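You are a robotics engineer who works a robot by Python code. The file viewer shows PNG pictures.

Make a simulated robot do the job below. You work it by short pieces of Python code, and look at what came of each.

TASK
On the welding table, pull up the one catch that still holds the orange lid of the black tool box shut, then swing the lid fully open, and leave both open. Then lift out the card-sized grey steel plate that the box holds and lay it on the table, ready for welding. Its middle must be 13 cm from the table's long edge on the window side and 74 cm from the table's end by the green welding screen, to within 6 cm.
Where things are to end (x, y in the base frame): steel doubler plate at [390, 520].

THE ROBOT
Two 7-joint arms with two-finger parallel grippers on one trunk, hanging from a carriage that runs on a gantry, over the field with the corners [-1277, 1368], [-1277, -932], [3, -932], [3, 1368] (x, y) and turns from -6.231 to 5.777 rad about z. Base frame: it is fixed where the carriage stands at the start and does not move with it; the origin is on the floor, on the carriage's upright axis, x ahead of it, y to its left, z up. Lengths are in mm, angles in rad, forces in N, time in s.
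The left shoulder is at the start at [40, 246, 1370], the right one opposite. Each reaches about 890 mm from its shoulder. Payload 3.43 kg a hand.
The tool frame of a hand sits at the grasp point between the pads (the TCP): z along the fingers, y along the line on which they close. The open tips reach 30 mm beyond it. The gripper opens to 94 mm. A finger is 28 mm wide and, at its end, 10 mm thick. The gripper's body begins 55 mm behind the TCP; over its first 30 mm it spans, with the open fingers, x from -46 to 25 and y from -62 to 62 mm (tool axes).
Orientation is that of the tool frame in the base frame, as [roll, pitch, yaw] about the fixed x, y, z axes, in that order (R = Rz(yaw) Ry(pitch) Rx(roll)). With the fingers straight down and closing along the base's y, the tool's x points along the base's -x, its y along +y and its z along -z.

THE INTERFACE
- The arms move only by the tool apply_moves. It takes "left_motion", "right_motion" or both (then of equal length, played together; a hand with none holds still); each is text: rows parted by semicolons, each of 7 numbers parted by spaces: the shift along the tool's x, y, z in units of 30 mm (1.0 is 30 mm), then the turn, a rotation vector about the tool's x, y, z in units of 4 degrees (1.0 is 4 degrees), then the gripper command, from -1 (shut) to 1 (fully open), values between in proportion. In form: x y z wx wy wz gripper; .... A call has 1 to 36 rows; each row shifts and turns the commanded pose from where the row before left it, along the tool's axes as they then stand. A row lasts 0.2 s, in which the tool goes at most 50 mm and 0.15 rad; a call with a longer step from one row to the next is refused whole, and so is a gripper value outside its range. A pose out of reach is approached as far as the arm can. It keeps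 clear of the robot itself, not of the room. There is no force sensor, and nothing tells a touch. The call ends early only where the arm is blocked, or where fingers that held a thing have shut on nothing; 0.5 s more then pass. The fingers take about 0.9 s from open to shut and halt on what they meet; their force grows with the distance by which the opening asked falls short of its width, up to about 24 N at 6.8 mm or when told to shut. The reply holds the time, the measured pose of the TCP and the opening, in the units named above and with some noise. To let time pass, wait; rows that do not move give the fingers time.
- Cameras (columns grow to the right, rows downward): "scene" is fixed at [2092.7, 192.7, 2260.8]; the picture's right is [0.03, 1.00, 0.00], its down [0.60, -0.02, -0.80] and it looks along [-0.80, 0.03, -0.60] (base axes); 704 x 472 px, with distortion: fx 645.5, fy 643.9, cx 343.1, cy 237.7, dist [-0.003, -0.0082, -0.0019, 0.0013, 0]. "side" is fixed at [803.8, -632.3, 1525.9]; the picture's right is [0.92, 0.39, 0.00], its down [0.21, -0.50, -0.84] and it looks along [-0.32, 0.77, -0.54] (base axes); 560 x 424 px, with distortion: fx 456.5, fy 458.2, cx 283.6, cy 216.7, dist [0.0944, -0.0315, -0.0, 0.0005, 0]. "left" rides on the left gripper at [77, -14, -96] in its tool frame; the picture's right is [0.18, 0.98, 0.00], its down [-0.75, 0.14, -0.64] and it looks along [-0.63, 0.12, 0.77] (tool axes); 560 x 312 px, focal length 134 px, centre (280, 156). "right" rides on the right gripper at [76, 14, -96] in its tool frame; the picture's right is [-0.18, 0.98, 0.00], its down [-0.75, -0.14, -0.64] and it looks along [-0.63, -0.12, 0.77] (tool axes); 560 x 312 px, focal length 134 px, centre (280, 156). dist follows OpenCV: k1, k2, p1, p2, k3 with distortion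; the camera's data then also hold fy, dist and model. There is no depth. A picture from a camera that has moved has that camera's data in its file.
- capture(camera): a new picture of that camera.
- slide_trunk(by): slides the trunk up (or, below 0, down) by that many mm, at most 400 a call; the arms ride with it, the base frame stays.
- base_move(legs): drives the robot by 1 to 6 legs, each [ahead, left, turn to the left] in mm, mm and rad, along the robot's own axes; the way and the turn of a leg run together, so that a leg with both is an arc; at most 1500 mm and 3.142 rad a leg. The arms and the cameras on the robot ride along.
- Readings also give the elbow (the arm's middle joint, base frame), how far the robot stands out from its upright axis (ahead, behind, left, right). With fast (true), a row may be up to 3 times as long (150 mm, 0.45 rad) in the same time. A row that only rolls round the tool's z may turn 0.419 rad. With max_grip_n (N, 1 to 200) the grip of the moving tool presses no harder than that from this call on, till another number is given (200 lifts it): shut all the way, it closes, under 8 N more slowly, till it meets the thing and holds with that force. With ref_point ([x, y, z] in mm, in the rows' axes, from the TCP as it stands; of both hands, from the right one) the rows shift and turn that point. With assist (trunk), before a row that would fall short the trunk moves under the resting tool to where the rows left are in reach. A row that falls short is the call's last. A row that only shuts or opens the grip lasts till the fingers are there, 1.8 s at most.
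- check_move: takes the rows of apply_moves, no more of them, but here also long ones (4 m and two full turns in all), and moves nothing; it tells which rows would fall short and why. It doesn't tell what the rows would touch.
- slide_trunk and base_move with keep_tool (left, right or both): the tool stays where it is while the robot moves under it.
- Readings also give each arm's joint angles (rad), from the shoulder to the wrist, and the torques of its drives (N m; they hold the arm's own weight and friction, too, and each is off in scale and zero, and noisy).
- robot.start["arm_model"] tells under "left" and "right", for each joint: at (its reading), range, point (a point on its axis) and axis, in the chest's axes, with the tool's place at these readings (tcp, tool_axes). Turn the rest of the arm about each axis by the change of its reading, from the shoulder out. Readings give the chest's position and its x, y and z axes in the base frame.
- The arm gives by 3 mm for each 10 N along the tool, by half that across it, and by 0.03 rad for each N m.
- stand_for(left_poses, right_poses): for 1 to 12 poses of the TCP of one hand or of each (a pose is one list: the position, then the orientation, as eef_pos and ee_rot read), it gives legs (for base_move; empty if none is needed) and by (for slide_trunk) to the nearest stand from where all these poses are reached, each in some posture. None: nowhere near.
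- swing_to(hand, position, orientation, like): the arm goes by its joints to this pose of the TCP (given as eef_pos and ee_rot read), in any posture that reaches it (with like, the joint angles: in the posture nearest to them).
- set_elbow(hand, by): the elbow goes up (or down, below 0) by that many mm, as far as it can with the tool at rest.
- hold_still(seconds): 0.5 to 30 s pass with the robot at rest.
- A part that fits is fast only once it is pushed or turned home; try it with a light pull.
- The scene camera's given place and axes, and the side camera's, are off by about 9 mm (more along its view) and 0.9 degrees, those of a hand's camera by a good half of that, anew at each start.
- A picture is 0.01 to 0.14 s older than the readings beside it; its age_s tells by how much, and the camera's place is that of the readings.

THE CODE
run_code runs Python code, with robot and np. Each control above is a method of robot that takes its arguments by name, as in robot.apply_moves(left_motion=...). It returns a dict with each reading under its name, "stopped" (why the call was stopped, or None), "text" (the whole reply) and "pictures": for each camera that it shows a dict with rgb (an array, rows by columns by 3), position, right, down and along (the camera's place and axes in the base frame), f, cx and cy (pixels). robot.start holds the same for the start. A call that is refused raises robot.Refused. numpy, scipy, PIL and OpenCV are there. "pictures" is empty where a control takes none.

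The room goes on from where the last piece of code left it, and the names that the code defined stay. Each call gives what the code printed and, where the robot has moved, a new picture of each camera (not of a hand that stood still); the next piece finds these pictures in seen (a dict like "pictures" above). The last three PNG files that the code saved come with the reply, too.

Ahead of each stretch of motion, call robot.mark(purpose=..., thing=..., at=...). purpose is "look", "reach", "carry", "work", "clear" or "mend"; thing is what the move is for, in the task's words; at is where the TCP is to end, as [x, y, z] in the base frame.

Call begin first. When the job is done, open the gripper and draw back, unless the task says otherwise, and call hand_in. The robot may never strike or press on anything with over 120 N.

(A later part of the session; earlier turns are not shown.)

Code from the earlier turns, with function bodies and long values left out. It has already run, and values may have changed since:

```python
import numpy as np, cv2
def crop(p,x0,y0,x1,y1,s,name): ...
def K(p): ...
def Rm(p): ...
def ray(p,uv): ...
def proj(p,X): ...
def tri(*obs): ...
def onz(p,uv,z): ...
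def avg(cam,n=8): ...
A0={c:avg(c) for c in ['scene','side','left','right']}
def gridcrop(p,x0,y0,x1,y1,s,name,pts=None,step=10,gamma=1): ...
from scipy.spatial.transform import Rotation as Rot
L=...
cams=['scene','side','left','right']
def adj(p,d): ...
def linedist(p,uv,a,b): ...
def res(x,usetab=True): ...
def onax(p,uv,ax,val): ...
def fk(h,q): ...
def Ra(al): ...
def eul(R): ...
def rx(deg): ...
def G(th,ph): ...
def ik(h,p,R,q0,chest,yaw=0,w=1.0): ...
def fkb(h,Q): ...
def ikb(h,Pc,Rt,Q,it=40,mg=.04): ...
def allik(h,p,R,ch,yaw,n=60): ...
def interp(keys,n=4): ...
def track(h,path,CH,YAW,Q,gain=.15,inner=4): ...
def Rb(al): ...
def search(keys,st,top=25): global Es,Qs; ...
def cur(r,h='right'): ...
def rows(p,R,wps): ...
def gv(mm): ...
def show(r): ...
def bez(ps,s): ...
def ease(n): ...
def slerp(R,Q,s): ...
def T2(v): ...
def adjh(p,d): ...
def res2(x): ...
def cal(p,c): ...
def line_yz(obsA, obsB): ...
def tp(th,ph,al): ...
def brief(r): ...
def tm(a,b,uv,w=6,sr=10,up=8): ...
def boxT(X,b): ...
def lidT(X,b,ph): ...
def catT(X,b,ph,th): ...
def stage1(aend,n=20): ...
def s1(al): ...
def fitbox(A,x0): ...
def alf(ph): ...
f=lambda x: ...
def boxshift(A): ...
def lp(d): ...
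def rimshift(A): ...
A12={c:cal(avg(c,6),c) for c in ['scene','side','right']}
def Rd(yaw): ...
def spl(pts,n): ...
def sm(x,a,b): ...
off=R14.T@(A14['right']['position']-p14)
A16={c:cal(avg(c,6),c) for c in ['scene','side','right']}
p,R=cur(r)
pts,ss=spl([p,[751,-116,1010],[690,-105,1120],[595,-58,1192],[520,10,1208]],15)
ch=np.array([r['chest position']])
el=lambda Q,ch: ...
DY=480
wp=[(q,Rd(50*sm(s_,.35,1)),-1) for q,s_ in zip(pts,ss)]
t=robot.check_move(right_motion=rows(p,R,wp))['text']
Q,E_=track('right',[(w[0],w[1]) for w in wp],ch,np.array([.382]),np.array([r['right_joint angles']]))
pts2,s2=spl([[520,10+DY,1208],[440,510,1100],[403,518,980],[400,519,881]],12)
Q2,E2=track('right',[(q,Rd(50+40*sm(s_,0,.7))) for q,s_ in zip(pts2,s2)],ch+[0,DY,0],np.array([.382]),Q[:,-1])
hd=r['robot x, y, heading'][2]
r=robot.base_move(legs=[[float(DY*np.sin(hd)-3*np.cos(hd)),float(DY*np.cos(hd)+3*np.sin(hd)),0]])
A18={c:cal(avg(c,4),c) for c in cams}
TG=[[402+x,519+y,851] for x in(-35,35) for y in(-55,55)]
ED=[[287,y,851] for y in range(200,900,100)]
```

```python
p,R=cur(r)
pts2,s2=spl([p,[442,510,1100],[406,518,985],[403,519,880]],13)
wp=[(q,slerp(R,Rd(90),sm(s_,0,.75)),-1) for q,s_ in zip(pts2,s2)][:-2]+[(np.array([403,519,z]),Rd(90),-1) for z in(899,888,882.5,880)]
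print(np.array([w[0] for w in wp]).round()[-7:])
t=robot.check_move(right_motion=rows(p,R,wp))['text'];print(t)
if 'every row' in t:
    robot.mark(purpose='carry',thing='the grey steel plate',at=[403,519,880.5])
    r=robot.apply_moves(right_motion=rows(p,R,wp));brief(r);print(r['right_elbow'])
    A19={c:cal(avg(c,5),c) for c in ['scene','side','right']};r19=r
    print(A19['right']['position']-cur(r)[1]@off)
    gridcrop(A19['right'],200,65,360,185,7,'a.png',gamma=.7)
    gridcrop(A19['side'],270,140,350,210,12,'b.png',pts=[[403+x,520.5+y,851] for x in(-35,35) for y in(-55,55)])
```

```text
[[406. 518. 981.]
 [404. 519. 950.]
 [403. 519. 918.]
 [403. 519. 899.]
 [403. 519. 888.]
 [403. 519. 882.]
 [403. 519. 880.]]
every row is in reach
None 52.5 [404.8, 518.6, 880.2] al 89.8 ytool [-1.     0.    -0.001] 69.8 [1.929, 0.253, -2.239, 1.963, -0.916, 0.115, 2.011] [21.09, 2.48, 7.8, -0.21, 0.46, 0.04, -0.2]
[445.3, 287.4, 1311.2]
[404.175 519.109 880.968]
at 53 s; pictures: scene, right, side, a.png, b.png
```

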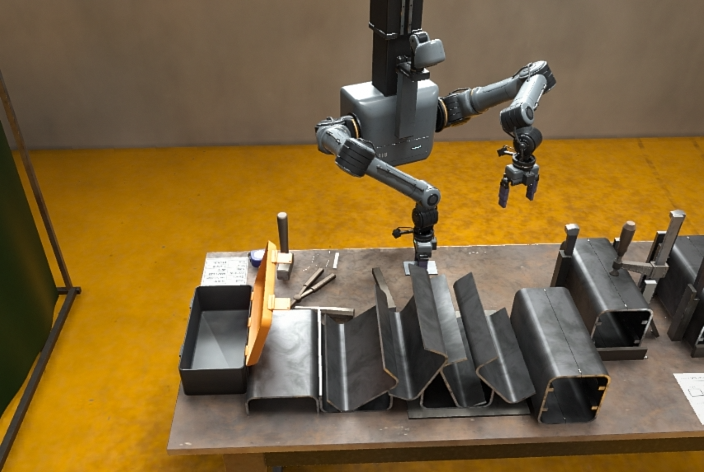

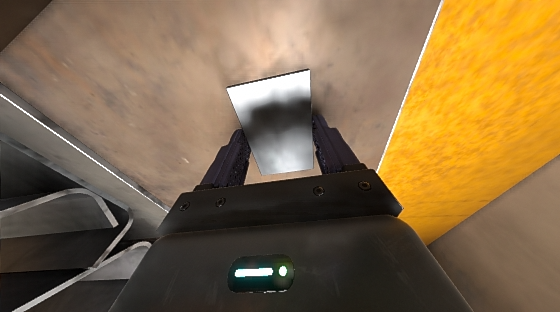

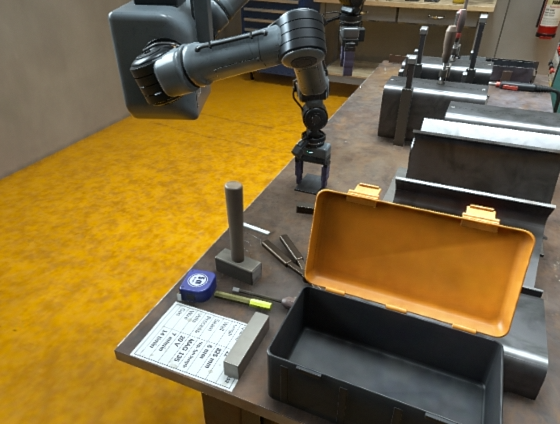

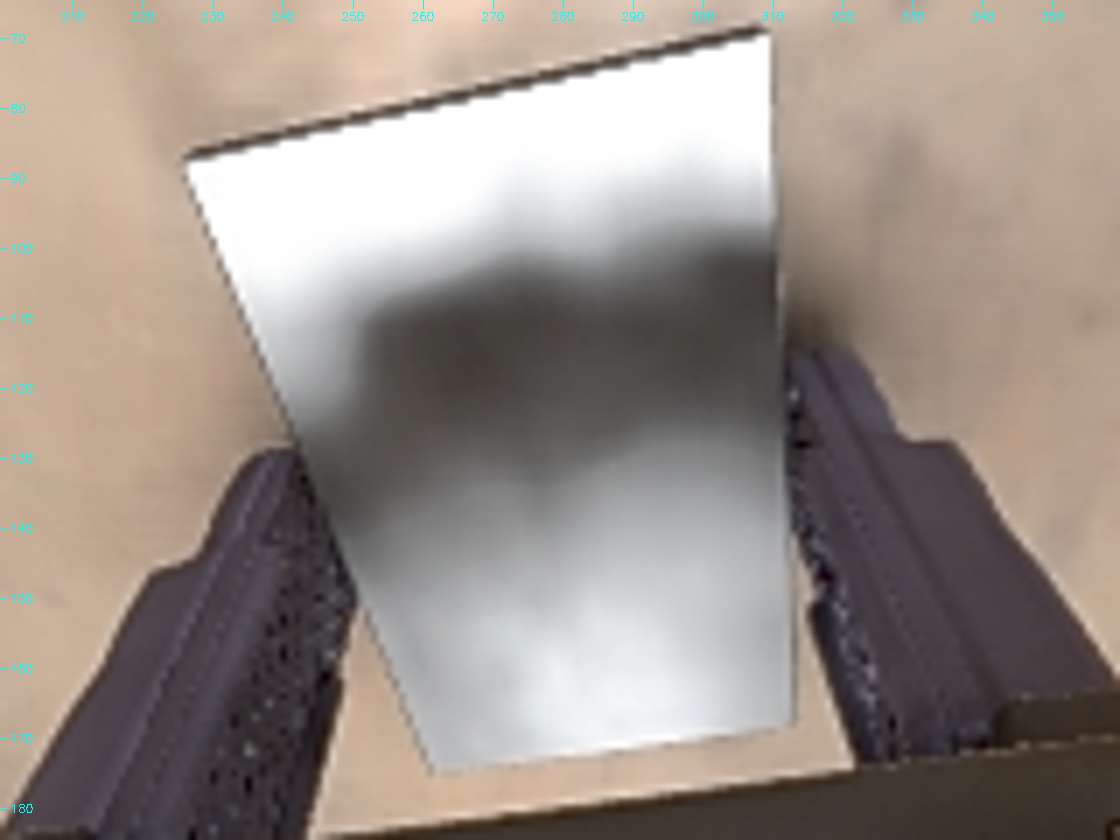

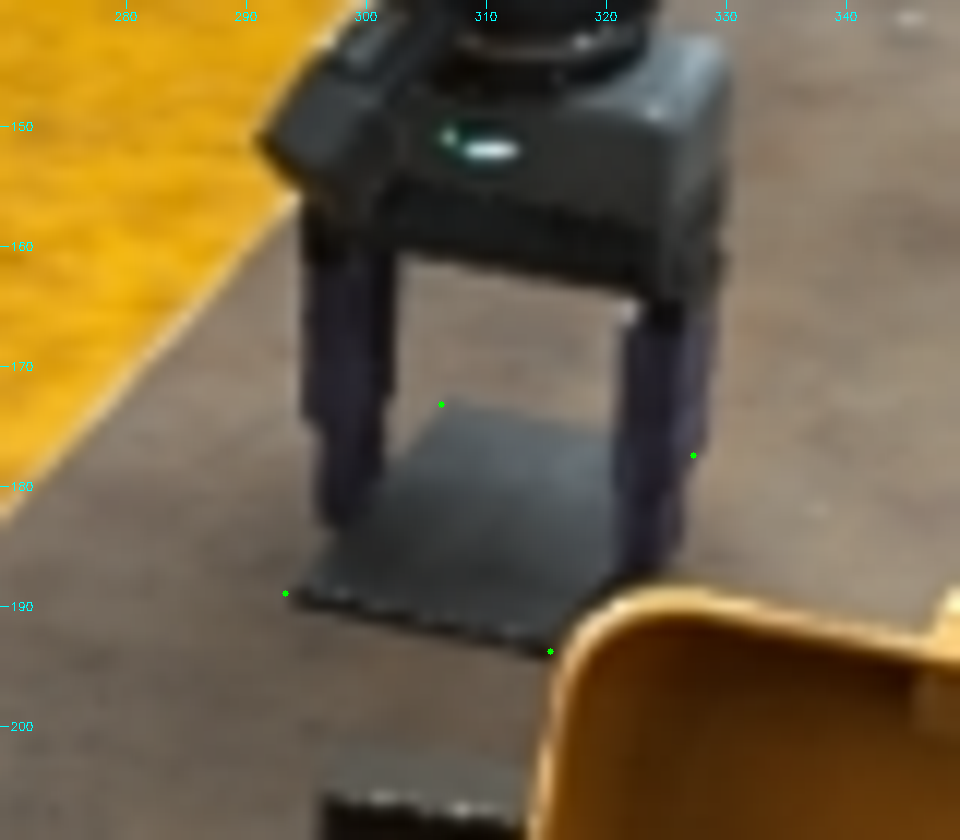

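```python
p,R=cur(r)
robot.mark(purpose='clear',thing='the grey steel plate',at=[404,519,1060])
wp=[(p,R,gv(86))]+[(p+[0,0,z],R,1) for z in(10,36,72,110,145,170,180)]
r=robot.apply_moves(right_motion=rows(p,R,wp));brief(r)
A20={c:cal(avg(c,6),c) for c in ['scene','side','right']}
gridcrop(A20['right'],200,20,400,170,5.5,'a.png',pts=[[404+x,520.5+y,856] for x in(-35,35) for y in(-55,55)]+[[287,y,851] for y in(450,520,600)])
gridcrop(A20['scene'],160,220,460,410,4,'b.png',step=20,gamma=.7)
for n in['hammer','pliers','chalk','tape','marker']:print(n,tm(A0['side'],A20['side'],L[n]['side'],w=4,sr=4)[0]-L[n]['side'])
print('rim',rimshift(A20).tolist(),'lid',tm(A12['scene'],A20['scene'],(272,304))[0]-(272,304))
```

```text
None 55.0 [404.0, 518.9, 1059.1] al 89.8 ytool [-1.     0.    -0.001] 93.5 [2.281, 0.354, -2.047, 2.039, -1.086, 0.499, 2.028] [18.01, 2.32, 7.26, -3.57, 0.25, 0.16, -0.21]
hammer [-0.25  0.  ]
pliers [3.625 4.   ]
chalk [0.    0.125]
tape [0. 0.]
marker [-0.375  0.   ]
rim [[-0.625, 0.75], [-0.5, 0.375], [-0.125, -0.25], [0.25, -0.25], [0.0, -0.125]] lid [-0.125 -0.25 ]
at 55 s; pictures: scene, right, side, a.png, b.png
```

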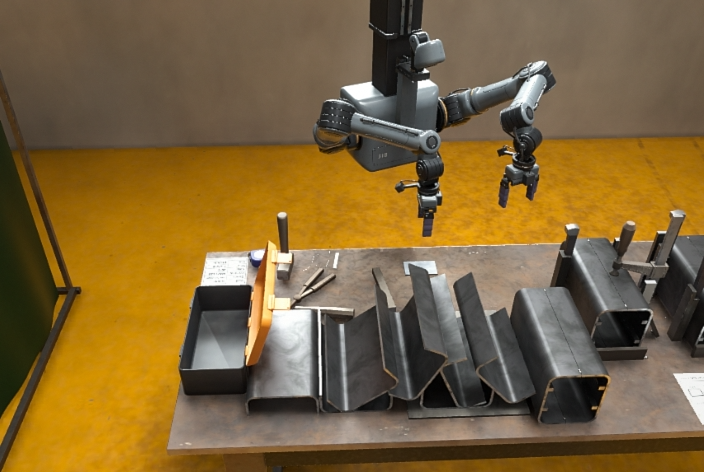

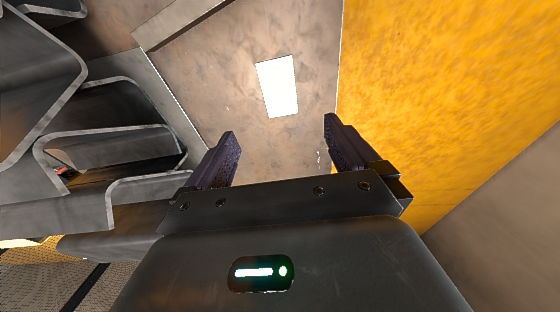

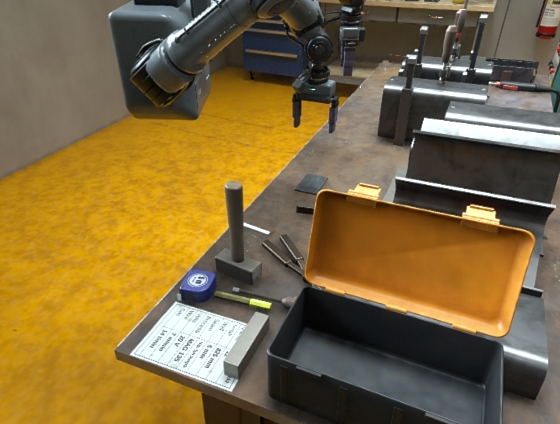

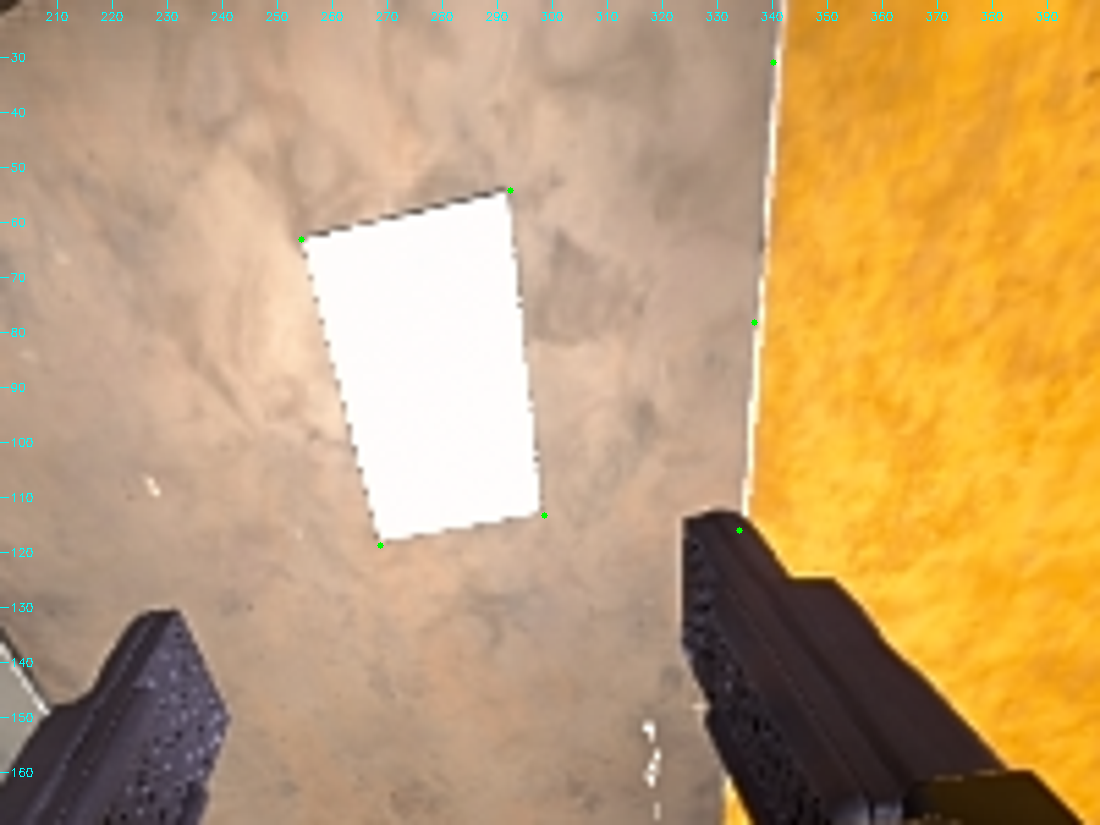

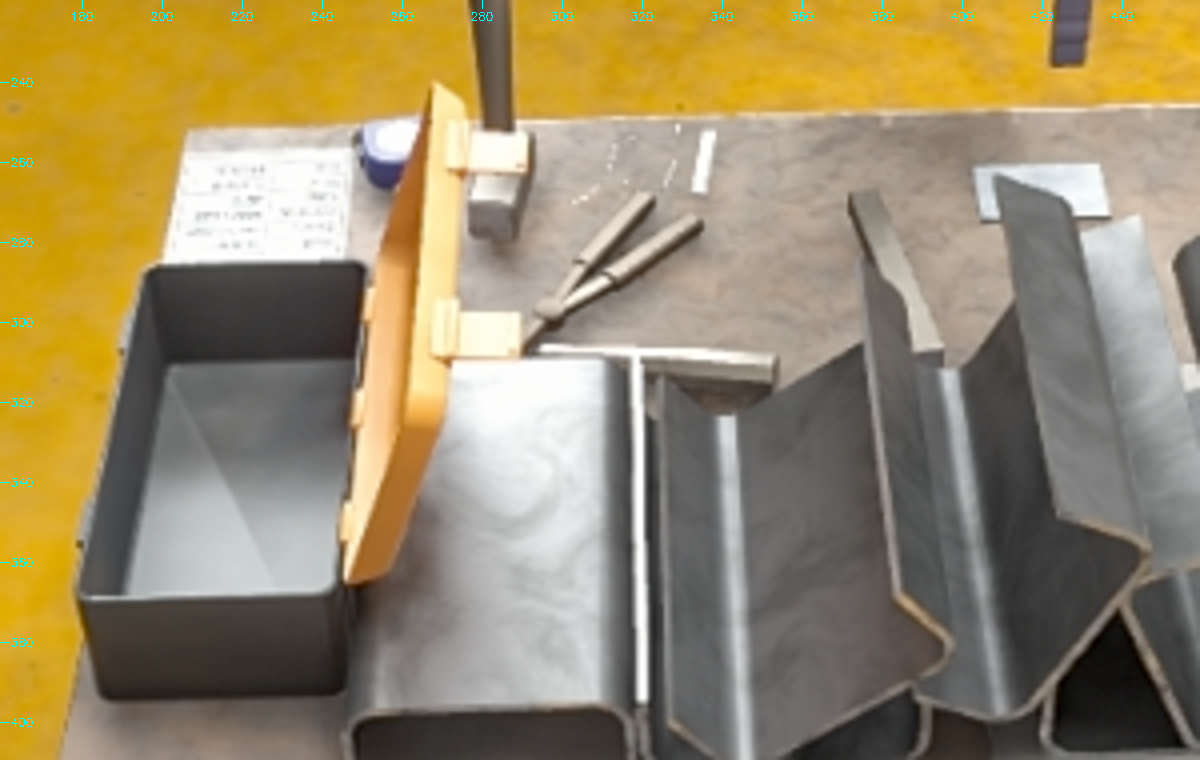

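Request:
hand_in()

```text
Handed in.
```

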